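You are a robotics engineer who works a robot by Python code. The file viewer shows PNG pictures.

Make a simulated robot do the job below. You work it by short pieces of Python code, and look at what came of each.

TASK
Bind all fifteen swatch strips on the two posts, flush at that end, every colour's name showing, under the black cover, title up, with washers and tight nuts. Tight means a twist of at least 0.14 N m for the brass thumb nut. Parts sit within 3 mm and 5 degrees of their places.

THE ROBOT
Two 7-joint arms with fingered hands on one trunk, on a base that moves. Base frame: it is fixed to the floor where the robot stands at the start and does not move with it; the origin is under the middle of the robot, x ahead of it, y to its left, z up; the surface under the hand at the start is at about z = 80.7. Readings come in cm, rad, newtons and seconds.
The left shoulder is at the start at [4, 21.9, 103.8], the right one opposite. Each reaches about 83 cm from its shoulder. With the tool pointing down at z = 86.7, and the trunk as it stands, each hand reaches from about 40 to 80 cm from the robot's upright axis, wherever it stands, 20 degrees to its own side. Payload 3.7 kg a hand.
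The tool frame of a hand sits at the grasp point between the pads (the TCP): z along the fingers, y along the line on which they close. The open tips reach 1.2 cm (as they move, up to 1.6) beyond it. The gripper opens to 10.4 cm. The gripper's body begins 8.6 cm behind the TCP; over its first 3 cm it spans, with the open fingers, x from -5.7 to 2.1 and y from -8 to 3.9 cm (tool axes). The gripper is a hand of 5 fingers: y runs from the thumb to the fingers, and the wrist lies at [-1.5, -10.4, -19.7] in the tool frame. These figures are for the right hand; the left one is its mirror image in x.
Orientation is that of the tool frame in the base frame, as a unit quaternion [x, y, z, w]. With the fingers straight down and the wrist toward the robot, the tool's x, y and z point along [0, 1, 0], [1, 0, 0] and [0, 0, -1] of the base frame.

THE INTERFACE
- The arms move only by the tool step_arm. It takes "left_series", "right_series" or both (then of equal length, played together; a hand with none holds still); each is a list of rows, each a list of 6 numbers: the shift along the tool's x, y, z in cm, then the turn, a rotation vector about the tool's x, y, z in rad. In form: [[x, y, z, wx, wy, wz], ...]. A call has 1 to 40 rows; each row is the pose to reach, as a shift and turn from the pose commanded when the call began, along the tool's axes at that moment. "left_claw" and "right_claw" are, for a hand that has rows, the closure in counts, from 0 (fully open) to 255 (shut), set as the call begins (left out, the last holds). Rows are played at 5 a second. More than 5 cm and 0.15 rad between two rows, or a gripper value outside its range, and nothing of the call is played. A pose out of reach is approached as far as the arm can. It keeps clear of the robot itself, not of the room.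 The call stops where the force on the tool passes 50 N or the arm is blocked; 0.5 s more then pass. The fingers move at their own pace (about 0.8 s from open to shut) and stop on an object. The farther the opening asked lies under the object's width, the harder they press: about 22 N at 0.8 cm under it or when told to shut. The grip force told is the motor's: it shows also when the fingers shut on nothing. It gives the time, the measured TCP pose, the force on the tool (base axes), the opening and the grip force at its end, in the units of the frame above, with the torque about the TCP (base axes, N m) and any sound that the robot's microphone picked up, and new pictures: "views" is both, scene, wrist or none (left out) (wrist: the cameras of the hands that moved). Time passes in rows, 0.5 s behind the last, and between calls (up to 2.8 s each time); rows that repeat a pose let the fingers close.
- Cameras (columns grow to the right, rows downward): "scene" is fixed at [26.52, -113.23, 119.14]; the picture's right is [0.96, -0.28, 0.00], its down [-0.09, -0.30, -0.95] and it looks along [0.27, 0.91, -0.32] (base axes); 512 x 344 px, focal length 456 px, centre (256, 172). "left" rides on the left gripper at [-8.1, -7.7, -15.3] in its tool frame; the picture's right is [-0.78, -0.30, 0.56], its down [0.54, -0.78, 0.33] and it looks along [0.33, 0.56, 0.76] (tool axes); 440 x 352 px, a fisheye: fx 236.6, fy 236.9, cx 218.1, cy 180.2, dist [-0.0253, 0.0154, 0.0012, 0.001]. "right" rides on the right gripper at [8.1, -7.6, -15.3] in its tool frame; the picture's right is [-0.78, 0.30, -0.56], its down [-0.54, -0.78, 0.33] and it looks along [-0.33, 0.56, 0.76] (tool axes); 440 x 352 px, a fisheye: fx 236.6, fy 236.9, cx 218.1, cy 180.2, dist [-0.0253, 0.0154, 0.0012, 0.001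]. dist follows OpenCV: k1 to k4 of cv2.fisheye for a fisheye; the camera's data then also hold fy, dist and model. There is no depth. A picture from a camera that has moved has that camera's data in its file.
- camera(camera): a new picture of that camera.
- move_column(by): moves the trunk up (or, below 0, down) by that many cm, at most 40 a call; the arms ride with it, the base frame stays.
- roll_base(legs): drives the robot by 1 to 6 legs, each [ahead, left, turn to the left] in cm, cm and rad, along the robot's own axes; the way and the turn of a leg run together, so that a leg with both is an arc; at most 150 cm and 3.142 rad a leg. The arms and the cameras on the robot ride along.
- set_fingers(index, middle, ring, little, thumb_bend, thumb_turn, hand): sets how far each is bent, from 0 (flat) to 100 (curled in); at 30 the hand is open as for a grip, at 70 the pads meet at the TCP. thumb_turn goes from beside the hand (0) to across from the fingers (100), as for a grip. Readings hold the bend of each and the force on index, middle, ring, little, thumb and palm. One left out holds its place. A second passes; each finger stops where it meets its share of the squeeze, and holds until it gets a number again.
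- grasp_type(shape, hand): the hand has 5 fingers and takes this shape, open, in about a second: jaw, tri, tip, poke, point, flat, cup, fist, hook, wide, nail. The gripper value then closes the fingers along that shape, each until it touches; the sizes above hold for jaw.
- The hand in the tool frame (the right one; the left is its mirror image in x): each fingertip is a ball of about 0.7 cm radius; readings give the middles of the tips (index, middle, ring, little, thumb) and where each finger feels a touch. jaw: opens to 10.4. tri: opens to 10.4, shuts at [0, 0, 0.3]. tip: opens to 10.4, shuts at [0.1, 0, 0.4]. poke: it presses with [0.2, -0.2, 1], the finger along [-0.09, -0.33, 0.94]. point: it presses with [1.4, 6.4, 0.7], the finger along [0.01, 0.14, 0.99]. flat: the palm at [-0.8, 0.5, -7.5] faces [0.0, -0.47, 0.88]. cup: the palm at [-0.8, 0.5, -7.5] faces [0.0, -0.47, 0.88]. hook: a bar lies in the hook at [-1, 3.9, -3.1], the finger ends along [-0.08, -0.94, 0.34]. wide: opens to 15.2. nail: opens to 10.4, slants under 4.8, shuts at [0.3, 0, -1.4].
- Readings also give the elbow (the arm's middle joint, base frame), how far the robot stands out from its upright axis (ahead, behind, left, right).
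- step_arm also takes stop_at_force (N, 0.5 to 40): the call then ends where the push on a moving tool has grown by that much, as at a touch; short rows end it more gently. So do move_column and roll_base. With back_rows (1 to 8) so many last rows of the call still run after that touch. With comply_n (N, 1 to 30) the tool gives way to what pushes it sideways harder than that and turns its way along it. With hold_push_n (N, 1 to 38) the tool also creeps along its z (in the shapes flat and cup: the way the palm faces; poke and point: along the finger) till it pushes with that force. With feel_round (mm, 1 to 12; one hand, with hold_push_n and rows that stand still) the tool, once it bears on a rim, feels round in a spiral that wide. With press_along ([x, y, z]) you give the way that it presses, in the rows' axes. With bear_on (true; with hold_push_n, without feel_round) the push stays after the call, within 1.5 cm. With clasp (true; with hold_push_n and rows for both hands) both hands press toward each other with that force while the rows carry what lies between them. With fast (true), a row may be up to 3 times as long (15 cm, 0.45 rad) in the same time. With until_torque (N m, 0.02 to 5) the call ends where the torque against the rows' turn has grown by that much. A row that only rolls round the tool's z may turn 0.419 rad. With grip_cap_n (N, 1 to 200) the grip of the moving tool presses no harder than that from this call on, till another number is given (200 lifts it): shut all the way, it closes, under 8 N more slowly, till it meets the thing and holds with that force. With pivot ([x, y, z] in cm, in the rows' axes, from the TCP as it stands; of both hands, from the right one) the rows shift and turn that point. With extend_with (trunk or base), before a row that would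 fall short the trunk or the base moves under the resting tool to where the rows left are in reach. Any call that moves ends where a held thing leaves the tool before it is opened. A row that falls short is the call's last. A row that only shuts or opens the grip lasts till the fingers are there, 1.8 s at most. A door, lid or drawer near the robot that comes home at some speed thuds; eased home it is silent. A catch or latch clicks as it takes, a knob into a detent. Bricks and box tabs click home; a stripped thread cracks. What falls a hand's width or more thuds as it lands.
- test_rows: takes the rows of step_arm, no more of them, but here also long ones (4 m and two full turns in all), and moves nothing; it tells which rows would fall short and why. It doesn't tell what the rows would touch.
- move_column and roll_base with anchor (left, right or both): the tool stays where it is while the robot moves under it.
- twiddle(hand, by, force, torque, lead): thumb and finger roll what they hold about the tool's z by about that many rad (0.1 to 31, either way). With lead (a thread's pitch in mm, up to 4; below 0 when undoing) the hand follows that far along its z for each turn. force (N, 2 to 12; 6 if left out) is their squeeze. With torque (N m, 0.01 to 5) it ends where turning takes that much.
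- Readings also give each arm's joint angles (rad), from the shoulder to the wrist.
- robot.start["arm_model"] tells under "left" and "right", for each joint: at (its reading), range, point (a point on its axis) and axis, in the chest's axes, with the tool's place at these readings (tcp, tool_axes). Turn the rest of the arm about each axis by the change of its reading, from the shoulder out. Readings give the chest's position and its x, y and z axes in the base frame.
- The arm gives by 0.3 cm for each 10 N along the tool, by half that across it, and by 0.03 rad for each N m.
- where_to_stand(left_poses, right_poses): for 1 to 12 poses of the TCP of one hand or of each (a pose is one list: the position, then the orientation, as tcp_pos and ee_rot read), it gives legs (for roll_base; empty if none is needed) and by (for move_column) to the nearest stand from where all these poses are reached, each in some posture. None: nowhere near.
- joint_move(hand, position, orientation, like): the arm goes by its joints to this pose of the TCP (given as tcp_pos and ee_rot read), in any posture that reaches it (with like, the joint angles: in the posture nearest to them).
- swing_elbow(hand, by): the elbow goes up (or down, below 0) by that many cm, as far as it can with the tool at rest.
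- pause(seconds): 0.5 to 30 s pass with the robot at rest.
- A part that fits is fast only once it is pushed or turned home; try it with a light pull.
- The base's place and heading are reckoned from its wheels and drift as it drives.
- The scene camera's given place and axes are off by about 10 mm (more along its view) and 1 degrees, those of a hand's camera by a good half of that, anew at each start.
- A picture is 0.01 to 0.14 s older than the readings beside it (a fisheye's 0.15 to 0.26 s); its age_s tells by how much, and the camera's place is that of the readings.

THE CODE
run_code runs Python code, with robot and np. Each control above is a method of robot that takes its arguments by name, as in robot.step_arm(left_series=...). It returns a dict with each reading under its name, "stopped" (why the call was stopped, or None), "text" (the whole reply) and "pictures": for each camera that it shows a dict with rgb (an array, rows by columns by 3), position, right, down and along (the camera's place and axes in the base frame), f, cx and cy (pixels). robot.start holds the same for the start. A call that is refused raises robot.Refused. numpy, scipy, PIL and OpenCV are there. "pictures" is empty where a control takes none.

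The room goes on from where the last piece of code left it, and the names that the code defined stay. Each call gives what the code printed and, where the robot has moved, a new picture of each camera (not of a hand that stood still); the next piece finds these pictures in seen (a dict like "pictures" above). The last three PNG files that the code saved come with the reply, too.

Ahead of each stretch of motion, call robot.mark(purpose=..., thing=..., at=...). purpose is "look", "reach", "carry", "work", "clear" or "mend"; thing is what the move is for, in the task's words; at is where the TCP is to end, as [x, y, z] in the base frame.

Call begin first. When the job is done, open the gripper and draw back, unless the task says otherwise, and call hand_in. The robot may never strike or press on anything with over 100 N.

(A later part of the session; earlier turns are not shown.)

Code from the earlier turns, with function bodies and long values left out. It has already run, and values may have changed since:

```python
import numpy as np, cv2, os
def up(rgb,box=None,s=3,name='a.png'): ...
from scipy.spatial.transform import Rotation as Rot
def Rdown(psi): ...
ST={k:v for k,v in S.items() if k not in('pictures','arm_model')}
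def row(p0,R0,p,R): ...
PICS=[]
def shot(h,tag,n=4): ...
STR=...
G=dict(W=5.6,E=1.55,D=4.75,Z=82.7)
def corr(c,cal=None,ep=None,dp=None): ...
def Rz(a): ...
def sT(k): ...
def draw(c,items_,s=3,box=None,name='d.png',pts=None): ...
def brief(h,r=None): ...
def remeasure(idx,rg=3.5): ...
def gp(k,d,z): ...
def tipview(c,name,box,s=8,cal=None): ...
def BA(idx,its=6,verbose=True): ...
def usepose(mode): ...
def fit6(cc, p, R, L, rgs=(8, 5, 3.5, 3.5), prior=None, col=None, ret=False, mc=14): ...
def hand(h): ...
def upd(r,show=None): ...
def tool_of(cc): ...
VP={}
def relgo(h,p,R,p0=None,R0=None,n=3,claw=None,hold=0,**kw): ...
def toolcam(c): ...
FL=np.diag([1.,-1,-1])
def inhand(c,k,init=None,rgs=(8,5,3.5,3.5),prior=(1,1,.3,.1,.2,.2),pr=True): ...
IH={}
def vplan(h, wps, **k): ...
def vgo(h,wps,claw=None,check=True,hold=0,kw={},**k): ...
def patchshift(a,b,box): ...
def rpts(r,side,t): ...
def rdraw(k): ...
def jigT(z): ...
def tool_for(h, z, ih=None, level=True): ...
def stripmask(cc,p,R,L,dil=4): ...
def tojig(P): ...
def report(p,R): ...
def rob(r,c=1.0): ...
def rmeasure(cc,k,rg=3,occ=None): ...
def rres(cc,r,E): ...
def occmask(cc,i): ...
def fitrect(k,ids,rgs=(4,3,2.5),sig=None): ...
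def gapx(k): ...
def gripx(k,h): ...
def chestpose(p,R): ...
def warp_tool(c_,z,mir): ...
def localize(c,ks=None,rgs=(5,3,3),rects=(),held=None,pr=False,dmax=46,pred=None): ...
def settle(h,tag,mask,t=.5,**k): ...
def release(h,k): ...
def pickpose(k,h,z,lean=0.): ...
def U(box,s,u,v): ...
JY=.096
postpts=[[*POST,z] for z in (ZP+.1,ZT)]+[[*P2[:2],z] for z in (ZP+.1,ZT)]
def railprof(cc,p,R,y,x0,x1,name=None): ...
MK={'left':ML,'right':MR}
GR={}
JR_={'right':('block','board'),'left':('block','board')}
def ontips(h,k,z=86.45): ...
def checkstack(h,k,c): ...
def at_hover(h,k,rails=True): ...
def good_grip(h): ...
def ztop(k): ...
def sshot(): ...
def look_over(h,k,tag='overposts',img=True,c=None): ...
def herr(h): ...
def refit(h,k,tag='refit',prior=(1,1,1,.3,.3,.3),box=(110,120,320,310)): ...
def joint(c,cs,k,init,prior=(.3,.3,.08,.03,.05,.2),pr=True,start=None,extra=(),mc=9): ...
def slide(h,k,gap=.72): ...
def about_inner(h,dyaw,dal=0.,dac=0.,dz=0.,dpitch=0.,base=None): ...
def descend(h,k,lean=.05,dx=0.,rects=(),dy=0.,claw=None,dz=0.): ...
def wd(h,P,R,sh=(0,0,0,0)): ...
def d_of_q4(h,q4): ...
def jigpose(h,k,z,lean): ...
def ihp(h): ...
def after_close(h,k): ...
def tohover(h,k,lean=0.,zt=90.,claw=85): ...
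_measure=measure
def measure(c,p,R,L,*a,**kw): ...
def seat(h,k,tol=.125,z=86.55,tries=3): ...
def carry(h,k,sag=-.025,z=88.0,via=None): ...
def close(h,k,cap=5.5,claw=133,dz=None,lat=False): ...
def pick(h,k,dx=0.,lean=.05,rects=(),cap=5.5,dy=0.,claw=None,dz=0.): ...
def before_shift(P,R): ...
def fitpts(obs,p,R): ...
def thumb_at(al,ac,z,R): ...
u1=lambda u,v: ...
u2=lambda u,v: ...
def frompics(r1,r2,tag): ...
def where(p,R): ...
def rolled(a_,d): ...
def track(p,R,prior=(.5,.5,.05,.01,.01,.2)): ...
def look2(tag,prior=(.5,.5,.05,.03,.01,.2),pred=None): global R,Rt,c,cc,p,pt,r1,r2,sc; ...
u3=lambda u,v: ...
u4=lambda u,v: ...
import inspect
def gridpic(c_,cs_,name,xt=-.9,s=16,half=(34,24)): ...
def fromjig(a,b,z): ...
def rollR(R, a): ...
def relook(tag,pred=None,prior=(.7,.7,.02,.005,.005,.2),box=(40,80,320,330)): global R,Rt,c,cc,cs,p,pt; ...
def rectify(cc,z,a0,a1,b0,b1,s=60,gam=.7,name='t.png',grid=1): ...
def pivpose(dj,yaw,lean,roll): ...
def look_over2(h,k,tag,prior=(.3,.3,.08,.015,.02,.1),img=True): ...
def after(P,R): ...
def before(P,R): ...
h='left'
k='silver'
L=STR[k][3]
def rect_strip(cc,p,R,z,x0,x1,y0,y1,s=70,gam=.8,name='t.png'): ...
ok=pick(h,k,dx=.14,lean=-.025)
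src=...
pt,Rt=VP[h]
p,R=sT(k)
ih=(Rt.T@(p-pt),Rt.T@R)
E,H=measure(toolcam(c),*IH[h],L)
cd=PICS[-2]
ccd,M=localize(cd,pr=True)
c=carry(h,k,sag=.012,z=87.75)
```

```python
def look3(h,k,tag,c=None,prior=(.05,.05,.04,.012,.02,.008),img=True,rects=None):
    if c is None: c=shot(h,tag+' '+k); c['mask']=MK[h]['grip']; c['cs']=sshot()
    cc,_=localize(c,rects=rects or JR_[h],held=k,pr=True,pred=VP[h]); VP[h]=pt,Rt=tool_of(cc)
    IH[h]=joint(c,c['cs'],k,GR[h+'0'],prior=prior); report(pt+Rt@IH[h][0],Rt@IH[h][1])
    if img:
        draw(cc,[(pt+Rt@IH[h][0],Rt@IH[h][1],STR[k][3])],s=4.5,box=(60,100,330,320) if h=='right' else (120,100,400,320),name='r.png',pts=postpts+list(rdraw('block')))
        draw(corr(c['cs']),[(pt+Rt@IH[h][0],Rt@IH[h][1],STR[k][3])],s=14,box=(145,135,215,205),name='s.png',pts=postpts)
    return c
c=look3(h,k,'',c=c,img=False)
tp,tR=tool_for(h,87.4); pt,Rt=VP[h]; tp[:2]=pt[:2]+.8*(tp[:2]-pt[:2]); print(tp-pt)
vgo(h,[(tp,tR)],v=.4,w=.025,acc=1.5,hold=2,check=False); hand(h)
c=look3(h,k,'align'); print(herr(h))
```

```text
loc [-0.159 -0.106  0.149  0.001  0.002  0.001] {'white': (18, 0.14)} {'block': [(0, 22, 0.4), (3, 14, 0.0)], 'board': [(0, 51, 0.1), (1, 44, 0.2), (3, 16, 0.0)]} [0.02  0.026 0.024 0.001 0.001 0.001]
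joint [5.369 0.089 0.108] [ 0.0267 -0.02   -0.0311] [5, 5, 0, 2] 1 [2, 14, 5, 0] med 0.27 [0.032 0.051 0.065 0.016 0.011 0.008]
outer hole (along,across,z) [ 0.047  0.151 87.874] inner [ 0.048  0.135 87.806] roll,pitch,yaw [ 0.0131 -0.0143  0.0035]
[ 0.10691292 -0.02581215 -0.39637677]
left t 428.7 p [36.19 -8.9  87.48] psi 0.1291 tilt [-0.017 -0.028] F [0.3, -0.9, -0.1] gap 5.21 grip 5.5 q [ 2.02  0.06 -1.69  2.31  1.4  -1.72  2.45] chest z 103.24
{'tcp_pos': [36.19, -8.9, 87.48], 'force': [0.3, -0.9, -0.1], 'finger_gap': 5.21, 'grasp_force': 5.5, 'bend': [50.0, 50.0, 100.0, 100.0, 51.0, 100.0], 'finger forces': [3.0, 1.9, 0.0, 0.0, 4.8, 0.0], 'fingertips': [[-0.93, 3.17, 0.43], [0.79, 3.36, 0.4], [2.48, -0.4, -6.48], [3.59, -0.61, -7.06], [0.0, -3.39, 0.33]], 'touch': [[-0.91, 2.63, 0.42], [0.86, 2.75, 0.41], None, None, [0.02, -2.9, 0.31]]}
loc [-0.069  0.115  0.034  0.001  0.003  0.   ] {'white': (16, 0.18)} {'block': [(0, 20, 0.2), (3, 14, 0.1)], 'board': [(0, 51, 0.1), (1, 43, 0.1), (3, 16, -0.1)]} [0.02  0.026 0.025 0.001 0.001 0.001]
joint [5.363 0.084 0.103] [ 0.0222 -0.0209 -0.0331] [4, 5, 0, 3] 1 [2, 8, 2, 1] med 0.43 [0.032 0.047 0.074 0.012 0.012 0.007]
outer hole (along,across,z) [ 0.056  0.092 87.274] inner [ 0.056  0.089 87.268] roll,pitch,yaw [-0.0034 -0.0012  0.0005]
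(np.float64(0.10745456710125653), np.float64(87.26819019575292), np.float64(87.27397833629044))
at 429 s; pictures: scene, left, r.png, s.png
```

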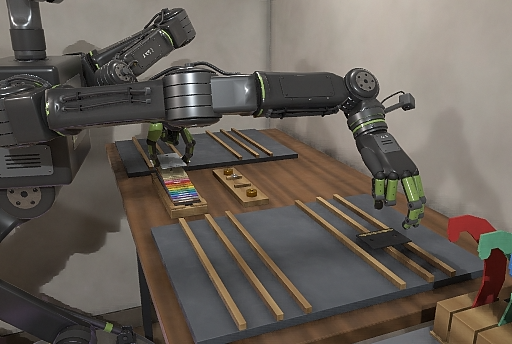

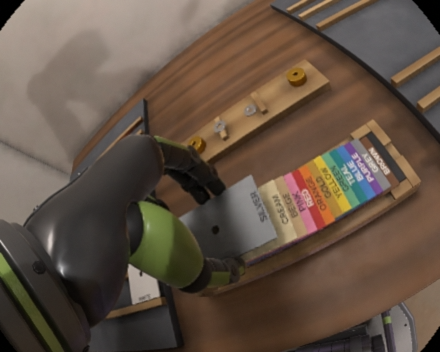

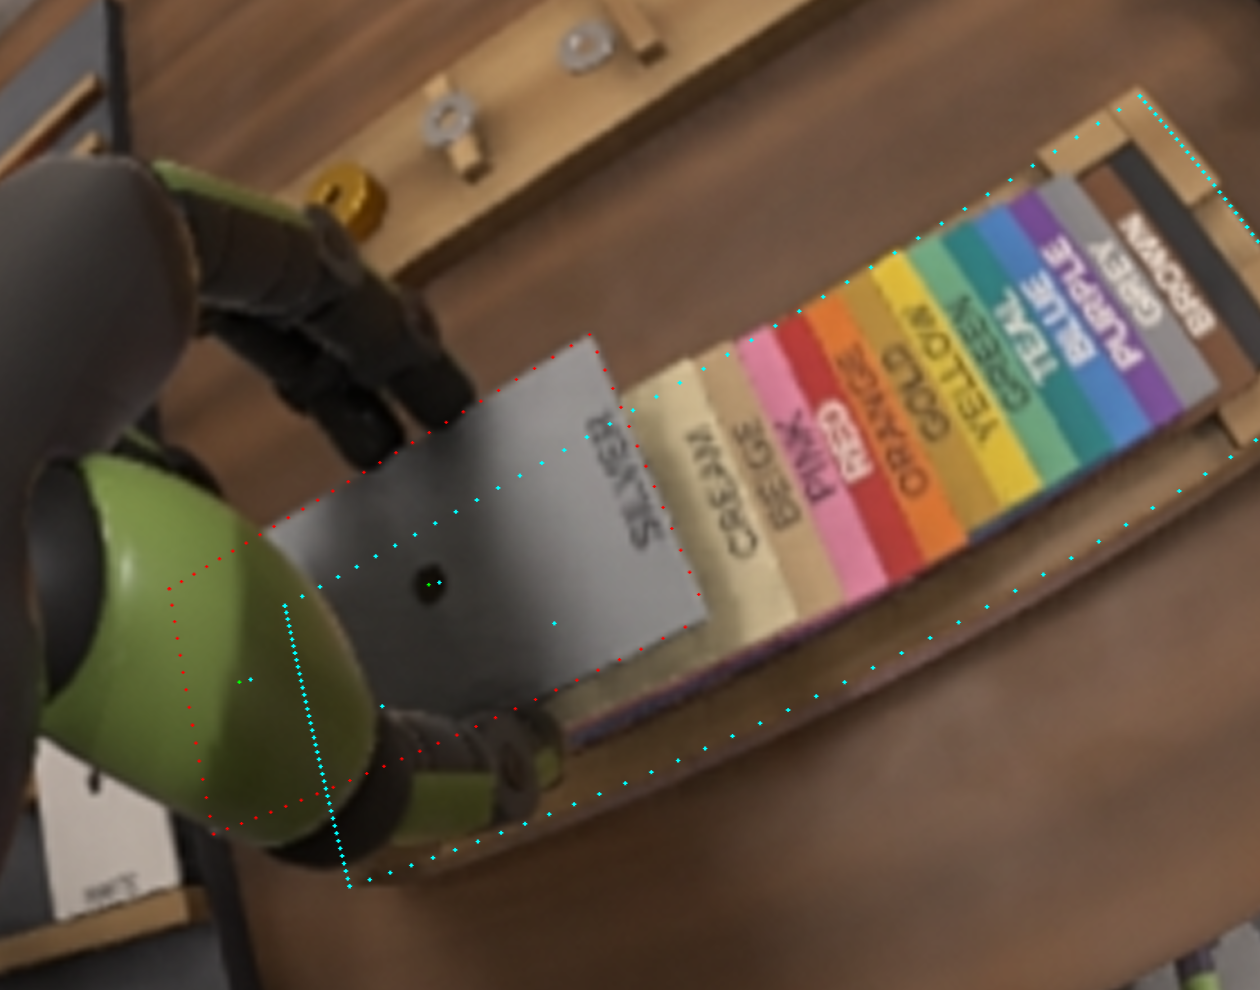

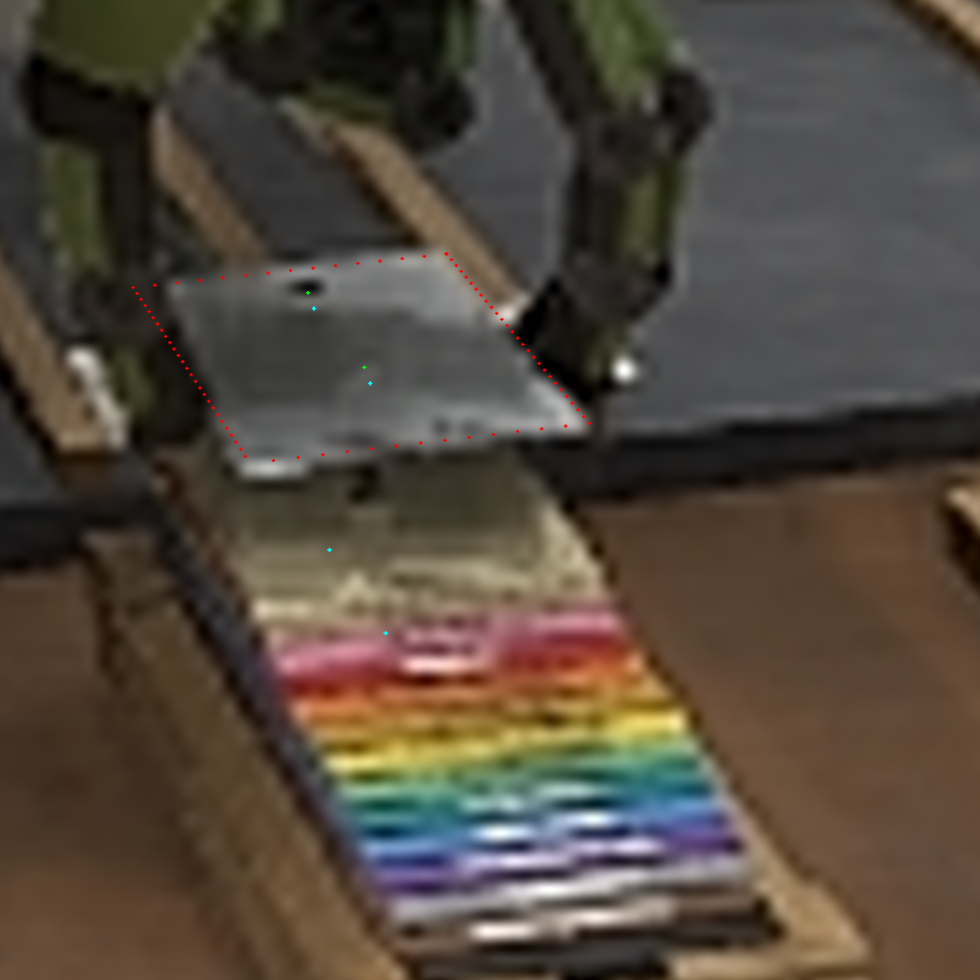

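```python
pt,Rt=VP[h]; tp,tR=tool_for(h,86.6); tp[:2]=pt[:2]+.85*(tp[:2]-pt[:2]); print(tp-pt)
rows=[row(pt,Rt,[tp[0],tp[1],pt[2]-dz_],Rt) for dz_ in(0,.03,.2,.45,pt[2]-tp[2],pt[2]-tp[2])]
upd(robot.step_arm(left_series=rows,stop_at_force=3)); VP[h]=(tp,Rt); hand(h)
if ST[h+'_grasp_force']<.5 or max(ST[h+'_finger forces'])<.6:
    c=shot(h,'slipped '+k); c['mask']=MK[h]['pre']|MK[h]['grip']; checkstack(h,k,c)
else: c=look3(h,k,'ontips',prior=(.1,.1,.08,.03,.05,.03))
```

```text
[ 0.08051914 -0.03960851 -0.6678134 ]
STOPPED: stopped in row 5 (left hand): the force on the tool changed by as much as was asked; the commanded pose now lies on the row's line, as far along as the tool got
{'tcp_pos': [36.35, -8.97, 87.27], 'force': [0.3, -1.2, -0.1], 'finger_gap': 4.48, 'grasp_force': 3.4, 'bend': [52.0, 53.0, 100.0, 100.0, 53.0, 100.0], 'finger forces': [0.0, 0.0, 0.1, 0.0, 0.0, 0.0], 'fingertips': [[-0.85, 3.05, 0.47], [0.76, 3.0, 0.34], [2.5, -0.55, -6.12], [3.56, -0.67, -6.81], [-0.01, -2.78, 0.2]]}
outer hole (along,across,z) [ 0.    0.   85.33] inner [ 0.    0.   85.33] roll,pitch,yaw [0. 0. 0.]
expected z 85.33 {'n': [0, 0, 0, 0], 'holes': 0, 'med': 0.0, 'sd': array([1.  , 1.  , 1.  , 0.01, 0.02, 0.2 ])}
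at 430 s; pictures: scene, left, s.png, r.png
```

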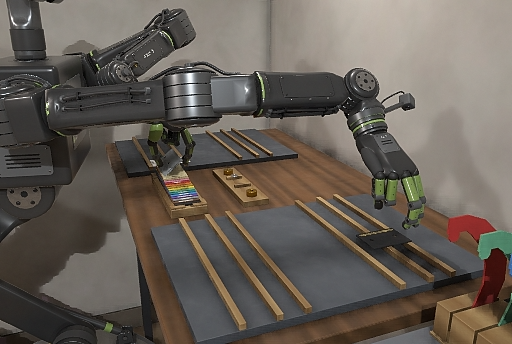

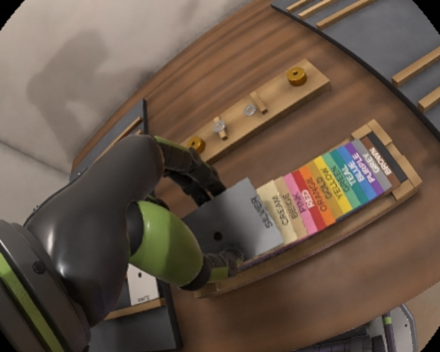

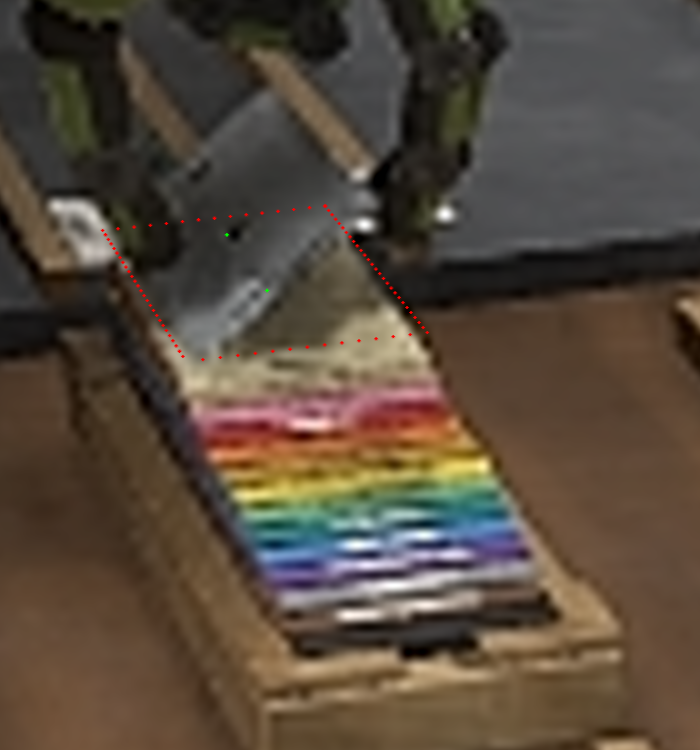

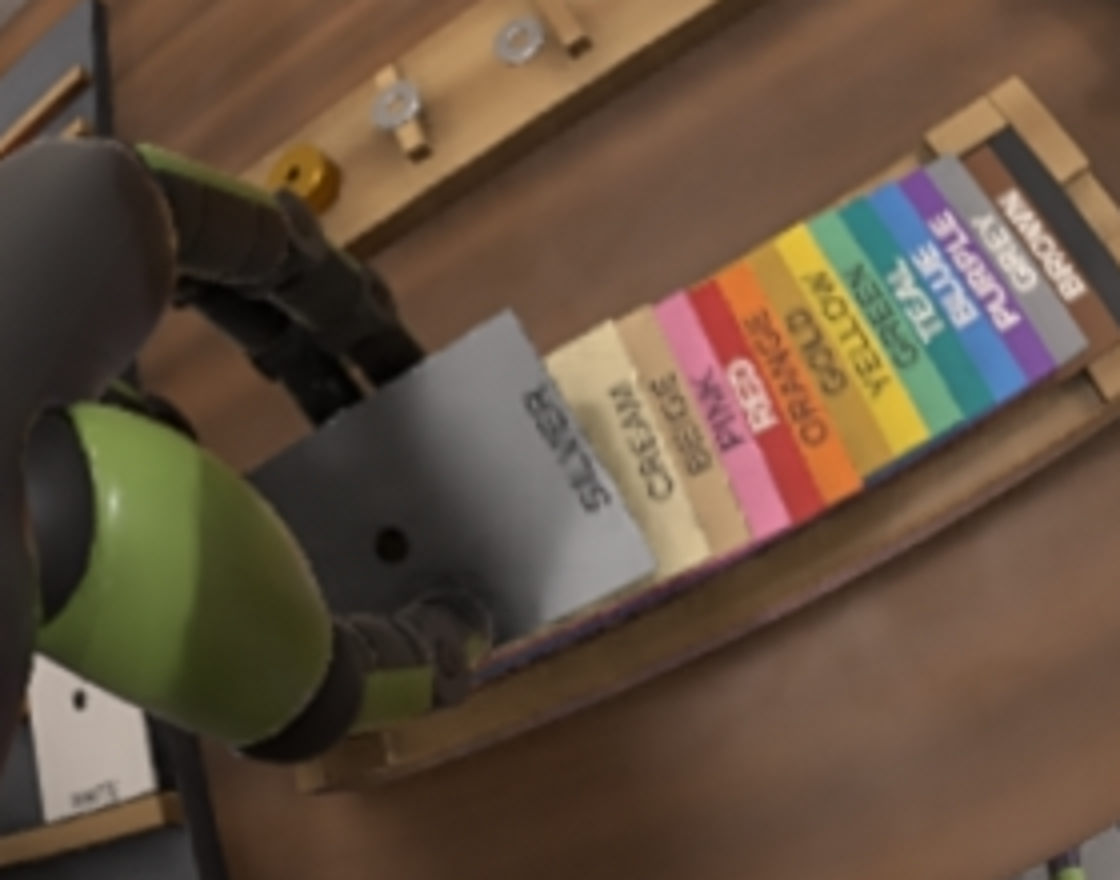

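```python
c=shot(h,'leaning silver'); c['mask']=MK[h]['pre']|MK[h]['grip']; cs=sshot(); c['cs']=cs; sc=corr(cs)
cc,_=localize(c,rects=JR_[h],pr=True); VP[h]=pt,Rt=tool_of(cc); print(pt,tojig(pt))
up(c['rgb'],(150,150,310,290),7,'r.png'); up(cs['rgb'],(150,140,205,190),20,'s.png')
```

```text
loc [-0.083  0.236  0.017  0.003  0.001 -0.001] {'white': (13, 0.16)} {'block': [(0, 20, 0.2), (3, 14, -0.0)], 'board': [(0, 49, 0.1), (1, 42, 0.2), (3, 16, -0.0)]} [0.021 0.026 0.026 0.001 0.001 0.001]
[36.25546371 -8.8281798  87.27463337] [-5.3127413  -0.14891841 87.27463337]
at 430 s; pictures: r.png, s.png
```

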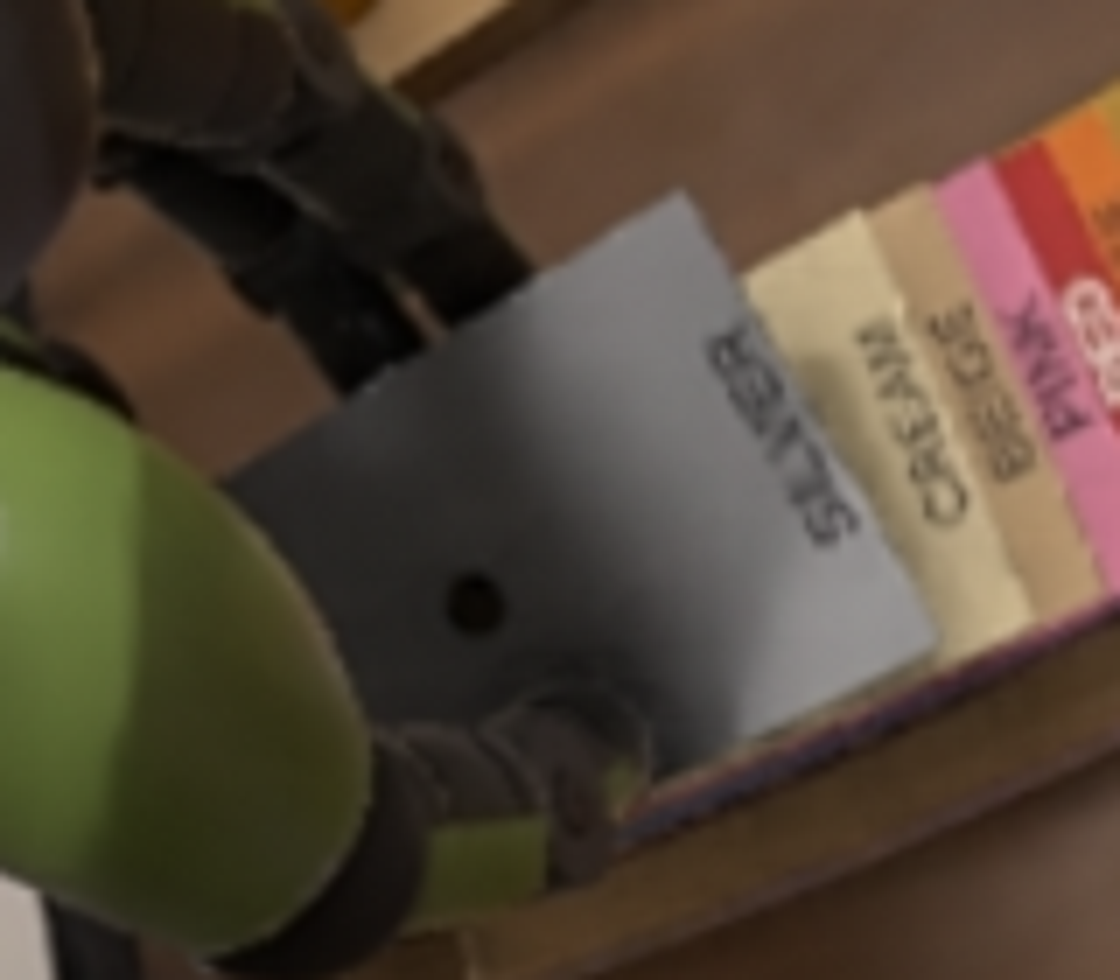

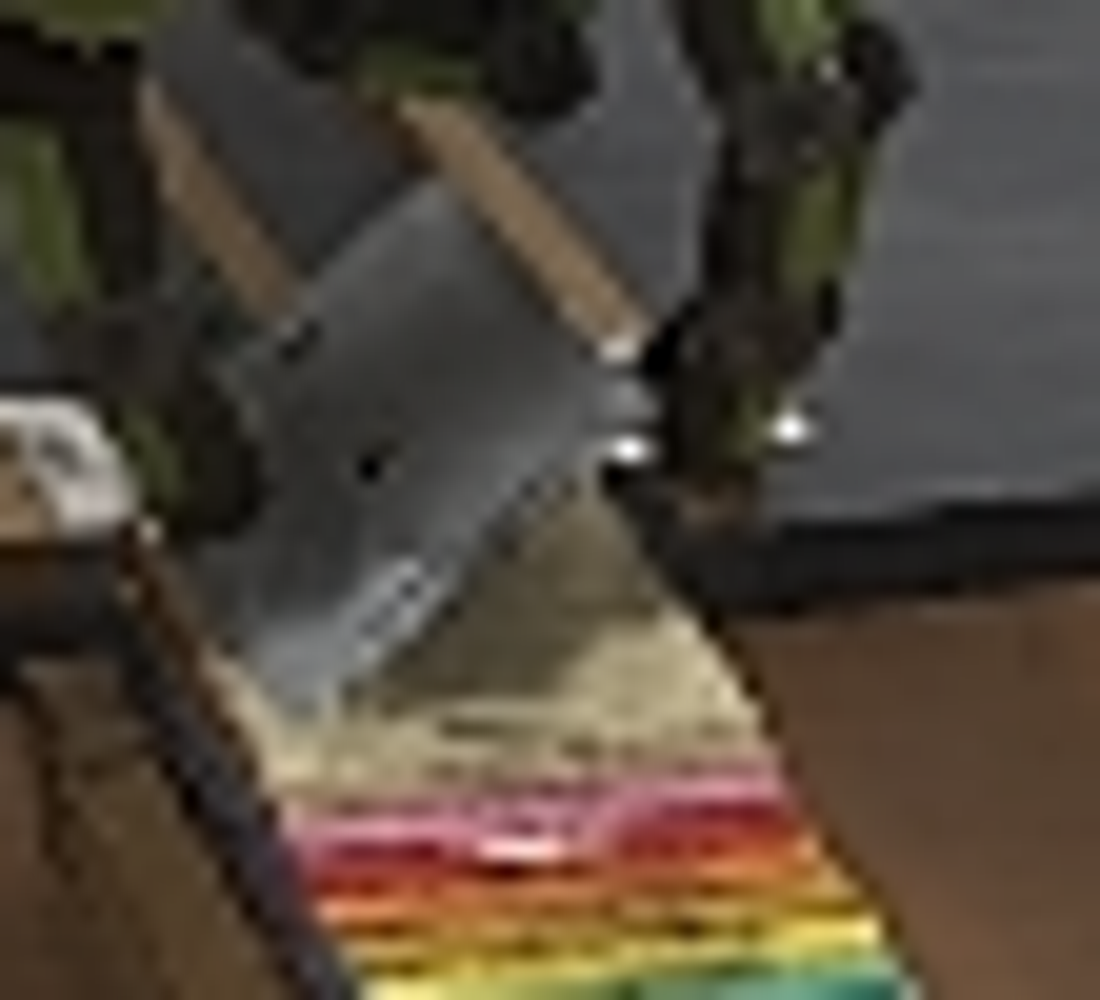

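```python
W2=G['W']/2; E_=G['E']; b1=(150,150);b2=(150,140)
obs=[(cc,[E_-L,-W2,0],U(b1,7,680,187)),(cc,[E_-L,W2,0],U(b1,7,940,640)),(cc,[-G['D'],0,0],U(b1,7,476,604)),
     (sc,[-G['D'],0,0],U(b2,20,372,466)),(sc,[0,0,0],U(b2,20,300,338)),(sc,[E_,-W2,0],U(b2,20,432,172)),(sc,[E_-L,W2,0],U(b2,20,293,715)),(sc,[E_-L,-W2,0],U(b2,20,655,398))]
p0_,R0_=jigT(87.); p,R=fitpts(obs,p0_,R0_@Rot.from_rotvec([-.65,0,0]).as_matrix()); report(p,R); where(p,R)
p,R,info=fit6(cc,p,R,L,rgs=(4,3.5),prior=[.08,.08,.08,.02,.02,.02]); print(info); report(p,R); where(p,R)
draw(cc,[(p,R,L)],s=6,box=(130,130,310,300),name='r.png',pts=postpts); draw(sc,[(p,R,L)],s=20,box=(150,140,205,190),name='s.png',pts=postpts)
print([np.round(R.T@(q-p),2) for q in postpts]); hand(h)
```

```text
res [-0.3  0.7  0.7 -0.7 -0.3  0.3  0.6 -0.8 -0.   0.1  0.9 -0.3 -0.9  0.1  0.3  0.5]
outer hole (along,across,z) [ 0.028  0.608 87.059] inner [ 0.029  0.546 87.01 ] roll,pitch,yaw [-0.6    -0.0137  0.0095]
corners [[1.51, 2.94, 85.49], [1.54, -1.68, 88.66], [-9.28, 2.8, 85.38], [-9.25, -1.82, 88.55]] com [-3.87  0.56 87.02]
tips jig [[-6.07, -3.24, 86.9], [-4.46, -3.13, 87.0], [-5.42, 2.62, 87.0]] thumb in strip [-5.42  1.72  1.18]
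{'n': [1, 1, 0, 2], 'holes': 1, 'med': 0.3, 'sd': array([0.065, 0.053, 0.082, 0.02 , 0.017, 0.013])}
outer hole (along,across,z) [ 0.042  0.595 87.019] inner [ 0.042  0.526 86.971] roll,pitch,yaw [-0.5989 -0.014   0.0111]
corners [[1.52, 2.93, 85.46], [1.56, -1.7, 88.61], [-9.27, 2.77, 85.35], [-9.23, -1.85, 88.5]] com [-3.85  0.54 86.98]
tips jig [[-6.07, -3.24, 86.9], [-4.46, -3.13, 87.0], [-5.42, 2.62, 87.0]] thumb in strip [-5.43  1.72  1.22]
[array([-0.11,  2.06, -4.04]), array([-0.07, -0.46, -0.34]), array([-4.91,  2.09, -3.96]), array([-4.86, -0.43, -0.26])]
{'tcp_pos': [36.35, -8.97, 87.27], 'force': [0.3, -1.2, -0.1], 'finger_gap': 4.48, 'grasp_force': 3.4, 'bend': [52.0, 53.0, 100.0, 100.0, 53.0, 100.0], 'finger forces': [0.0, 0.0, 0.1, 0.0, 0.0, 0.0], 'fingertips': [[-0.85, 3.05, 0.47], [0.76, 3.0, 0.34], [2.5, -0.55, -6.12], [3.56, -0.67, -6.81], [-0.01, -2.78, 0.2]]}
at 430 s; pictures: r.png, s.png
```

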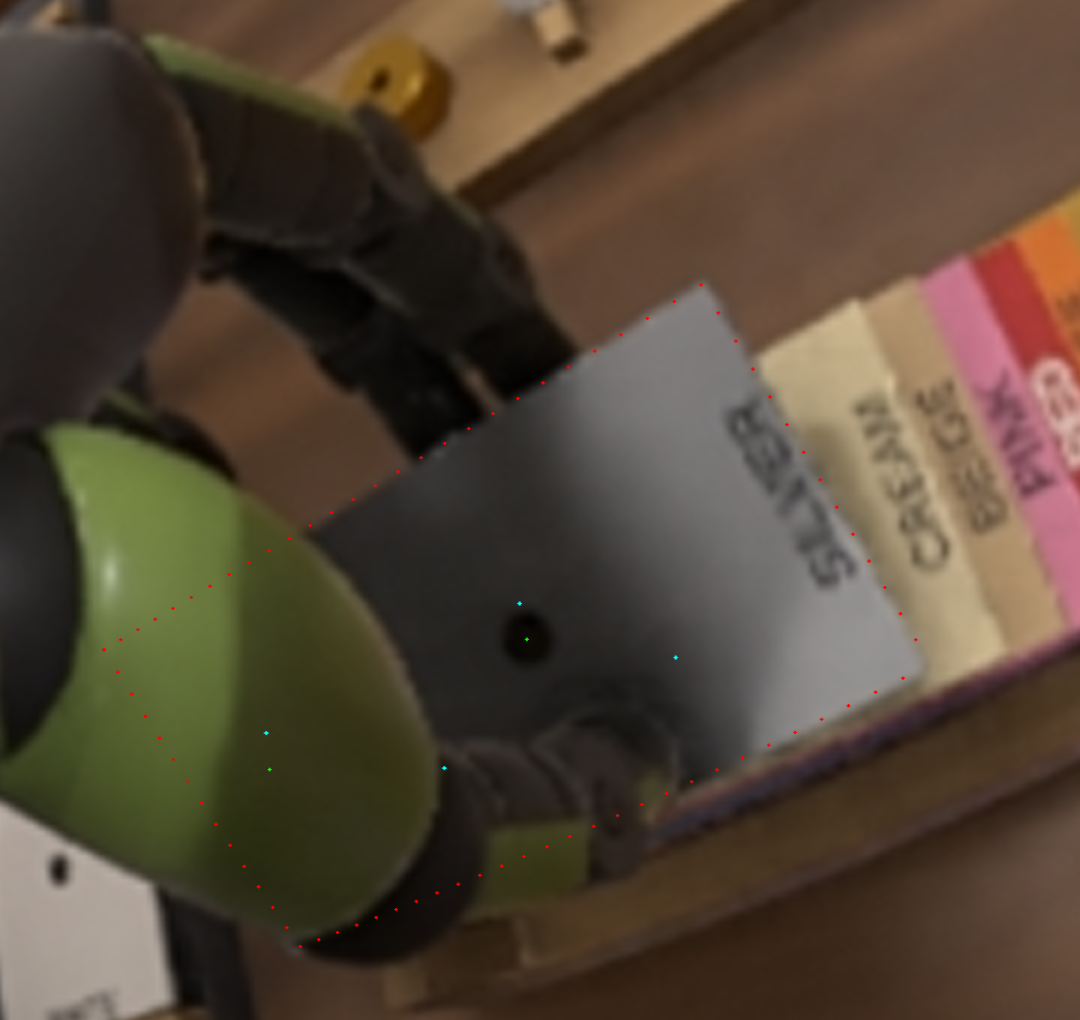

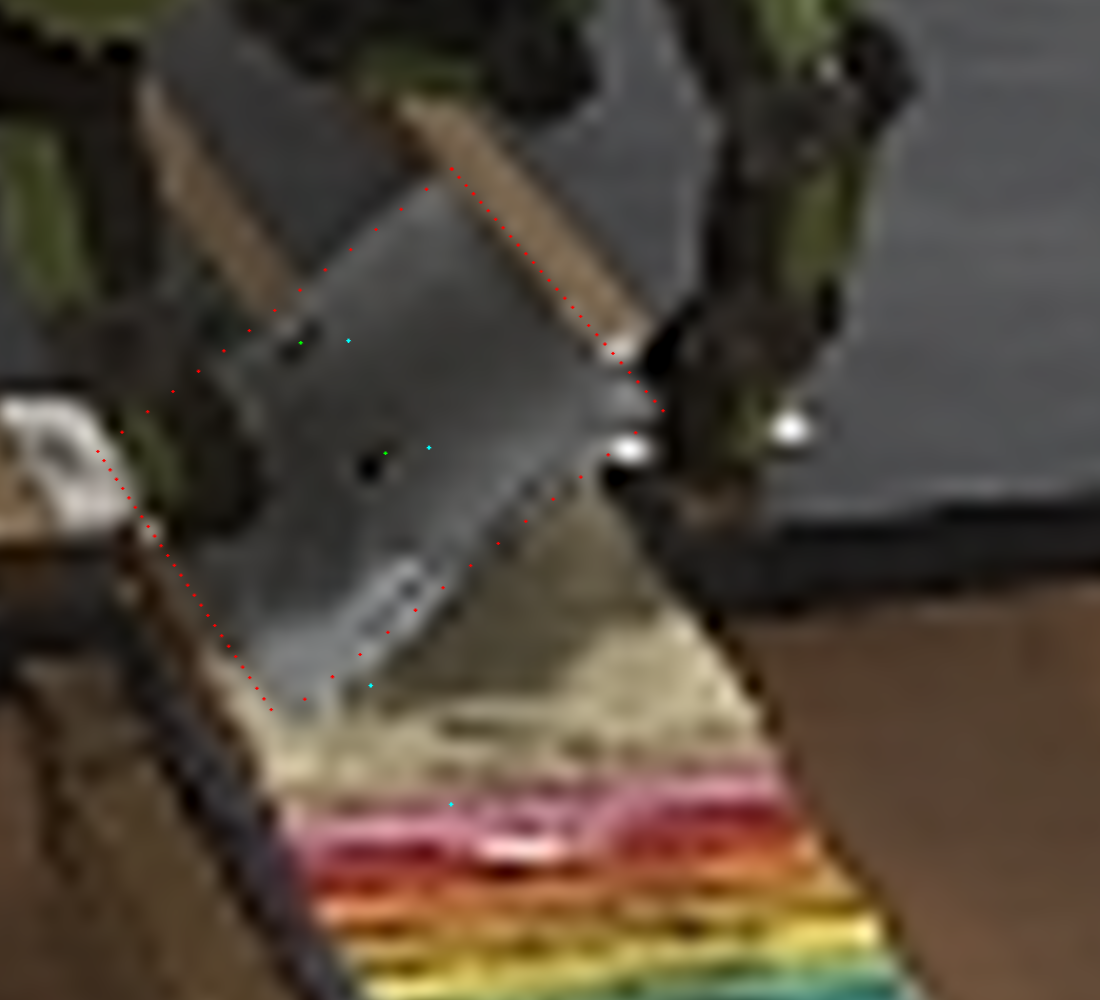

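```python
SV=(p.copy(),R.copy())
Rl=Rdown(JY); th=np.array([0.02,-4.32,.3])
Pa=fromjig(-3.4,3.6,85.74)-Rl@th; print(Pa,tojig(Pa))
robot.mark(purpose='mend',thing='silver swatch strip',at=[float(x) for x in Pa])
a0=tojig(pt)
rows=[[0]*6]*3+vplan(h,[(fromjig(-4.4,a0[1]-.2,87.2),Rl),(Pa+[0,0,.5],Rl),(Pa,Rl)],v=.7,w=.03,smooth=.25,acc=1.5); rows+=[rows[-1]]*2
upd(robot.step_arm(left_series=rows,left_claw=85,stop_at_force=2.5)); VP[h]=(Pa,Rl); hand(h)
def lookS(tag,pose,prior=[.3,.3,.2,.1,.03,.08]):
    global c,cs,sc,cc,pt,Rt,p,R
    c=shot(h,tag); c['mask']=MK[h]['pre']|MK[h]['grip']; cs=sshot(); c['cs']=cs; sc=corr(cs)
    cc,_=localize(c,rects=JR_[h],pr=True); VP[h]=pt,Rt=tool_of(cc)
    p,R,info=fit6(cc,*pose,L,rgs=(6,4,3.5),prior=prior,mc=10); print(info); report(p,R); where(p,R)
    draw(cc,[(p,R,L)],s=6,box=(130,130,330,310),name='r.png',pts=postpts); draw(sc,[(p,R,L)],s=18,box=(148,140,208,195),name='s.png',pts=postpts)
lookS('thumb beside',SV,prior=[.08,.08,.08,.02,.02,.02])
```

```text
[36.64249158 -6.8894139  86.04      ] [-3.42 -0.72 86.04]
{'tcp_pos': [36.76, -7.02, 86.22], 'force': [0.3, 0.1, 0.0], 'finger_gap': 7.06, 'grasp_force': 0.1, 'bend': [43.0, 43.0, 95.0, 96.0, 42.0, 99.0], 'finger forces': [0.1, 0.1, 0.0, 0.0, 0.0, 0.0], 'fingertips': [[-0.94, 4.1, 0.36], [0.73, 4.05, 0.38], [2.6, -0.65, -5.49], [3.58, -0.86, -6.25], [0.06, -4.35, 0.31]]}
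loc [-0.112 -0.001  0.022  0.001  0.002 -0.   ] {'white': (17, 0.2)} {'block': [(0, 19, 0.2), (3, 12, 0.1)], 'board': [(0, 53, 0.1), (1, 46, 0.1), (3, 16, -0.0)]} [0.018 0.027 0.02  0.001 0.001 0.001]
{'n': [6, 6, 0, 9], 'holes': 1, 'med': 0.49, 'sd': array([0.064, 0.026, 0.099, 0.019, 0.015, 0.007])}
outer hole (along,across,z) [ 0.048  0.58  86.907] inner [ 0.05   0.469 86.874] roll,pitch,yaw [-0.5968 -0.0135  0.0204]
corners [[1.51, 2.93, 85.34], [1.59, -1.7, 88.49], [-9.29, 2.68, 85.27], [-9.2, -1.95, 88.42]] com [-3.85  0.49 86.88]
tips jig [[-4.3, -4.83, 85.76], [-2.63, -4.78, 85.74], [-3.31, 3.62, 85.77]] thumb in strip [-3.3   3.2   0.83]
at 433 s; pictures: scene, left, r.png, s.png
```

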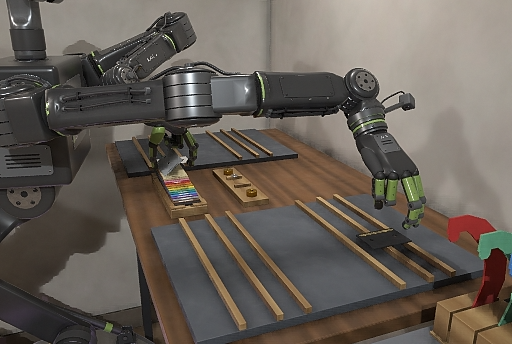

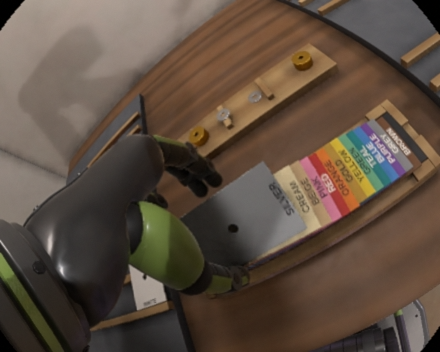

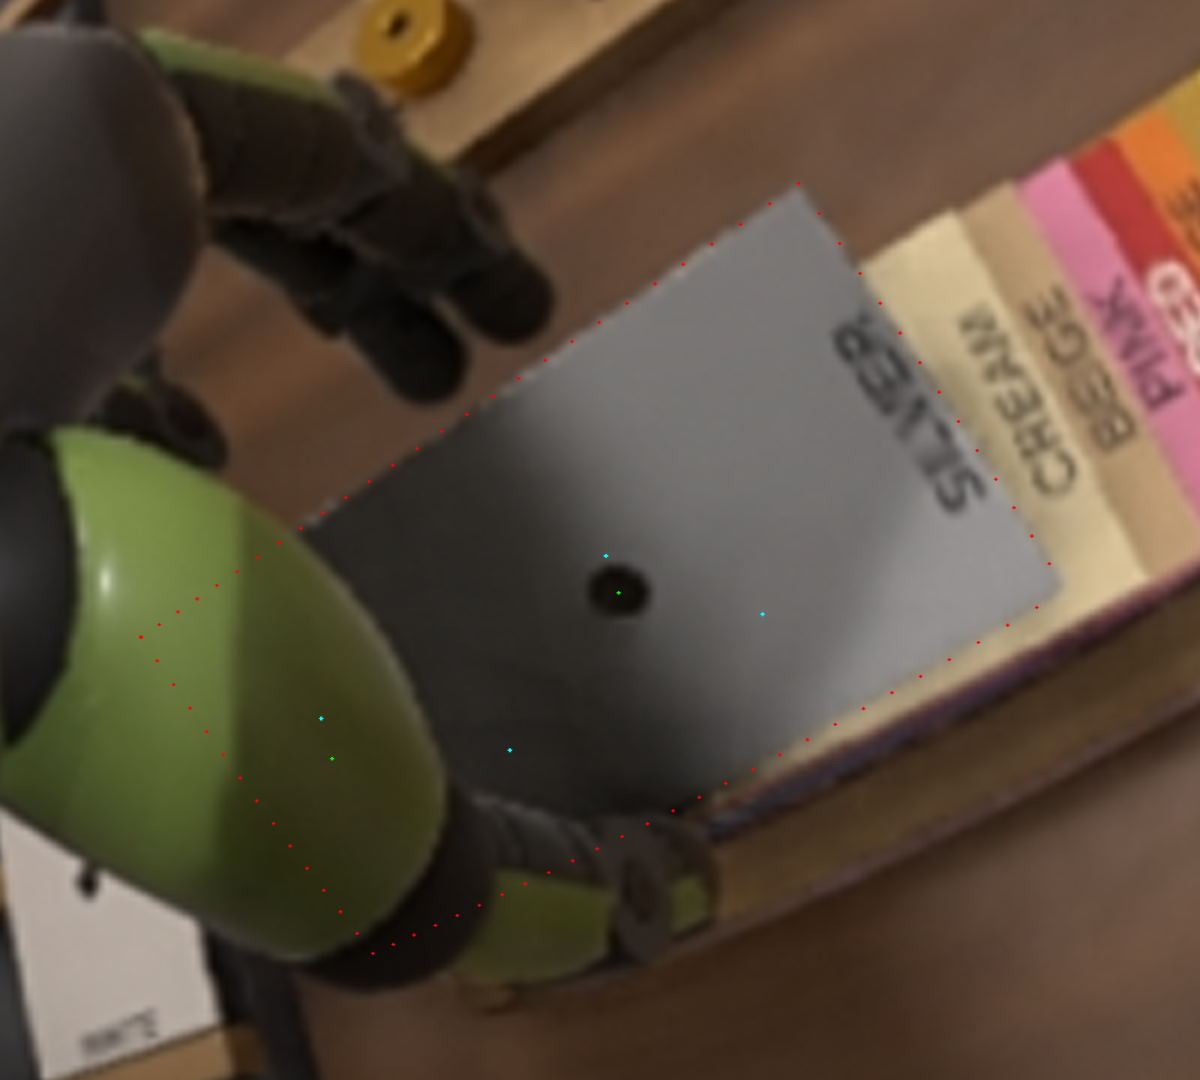

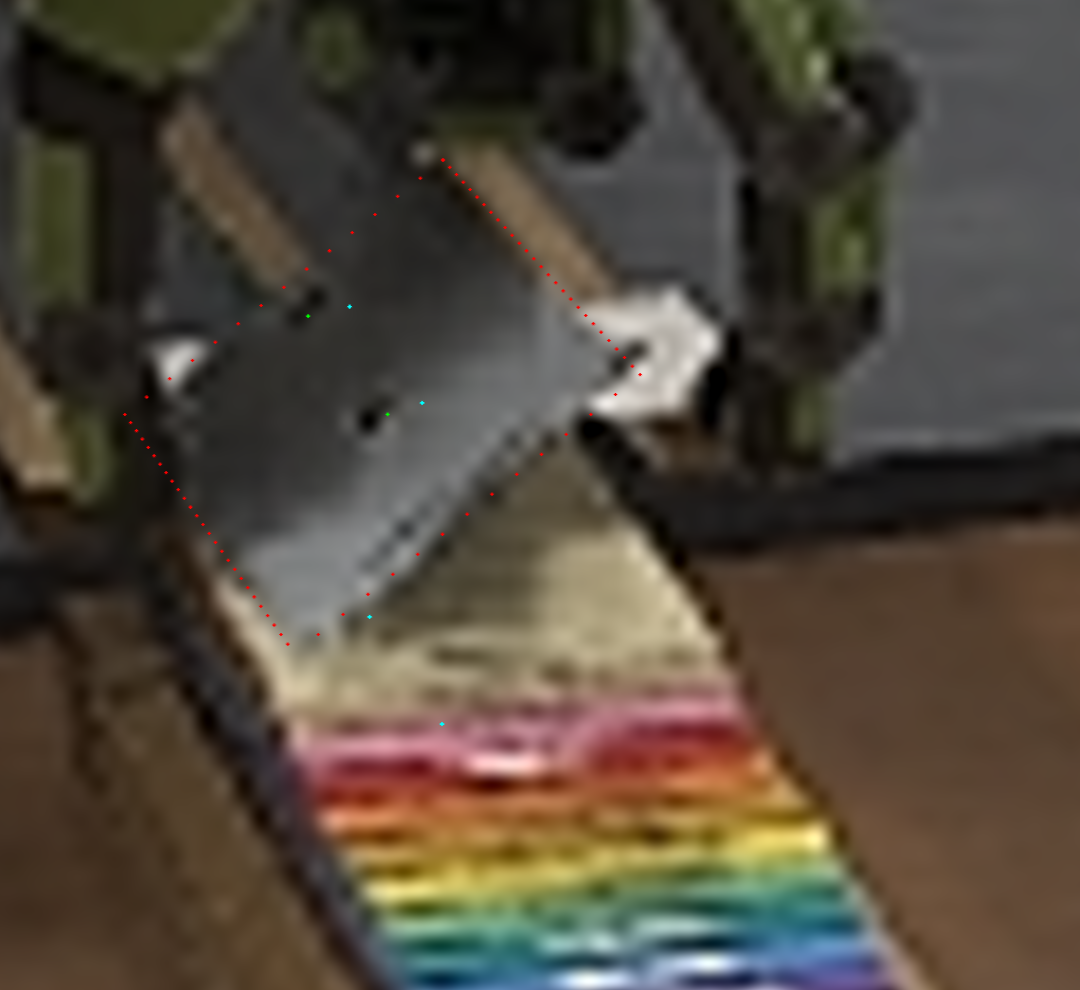

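```python
d=Rz(JY+np.pi/2)@[0,-1.2,-.05]
rows=[row(pt,Rt,pt+d*s,Rt) for s in(.2,.42,.56,.68,.8,.9,1,1)]
upd(robot.step_arm(left_series=rows,stop_at_force=2.2)); hand(h)
lookS('pushed in',(SV[0]+Rz(JY+np.pi/2)@[0,-.4,0],SV[1]))
```

```text
STOPPED: stopped in row 8 (left hand): the force on the tool changed by as much as was asked; the commanded pose now lies on the row's line, as far along as the tool got
{'tcp_pos': [37.82, -6.89, 86.1], 'force': [0.2, 0.0, -0.4], 'finger_gap': 7.07, 'grasp_force': 0.0, 'bend': [43.0, 43.0, 95.0, 96.0, 42.0, 99.0], 'finger forces': [0.1, 0.1, 0.0, 0.0, 0.0, 0.1], 'fingertips': [[-0.94, 4.1, 0.36], [0.73, 4.05, 0.38], [2.6, -0.65, -5.49], [3.77, -0.81, -6.18], [0.06, -4.35, 0.31]]}
loc [-0.082  0.095  0.012  0.002  0.002 -0.001] {'white': (22, 0.17)} {'block': [(0, 15, 0.3), (3, 9, 0.2)], 'board': [(0, 51, 0.1), (1, 45, 0.1), (3, 16, -0.1)]} [0.018 0.026 0.017 0.001 0.001 0.001]
{'n': [11, 8, 0, 9], 'holes': 0, 'med': 0.26, 'sd': array([0.097, 0.04 , 0.172, 0.053, 0.023, 0.008])}
outer hole (along,across,z) [-0.043  0.133 86.996] inner [-0.042  0.106 86.948] roll,pitch,yaw [-0.6076 -0.0113  0.0024]
corners [[1.46, 2.44, 85.41], [1.45, -2.16, 88.61], [-9.33, 2.38, 85.31], [-9.34, -2.22, 88.5]] com [-3.94  0.11 86.96]
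tips jig [[-4.34, -5.94, 85.74], [-2.67, -5.88, 85.71], [-3.34, 2.52, 85.76]] thumb in strip [-3.3   2.66  0.39]
at 440 s; pictures: scene, left, r.png, s.png
```

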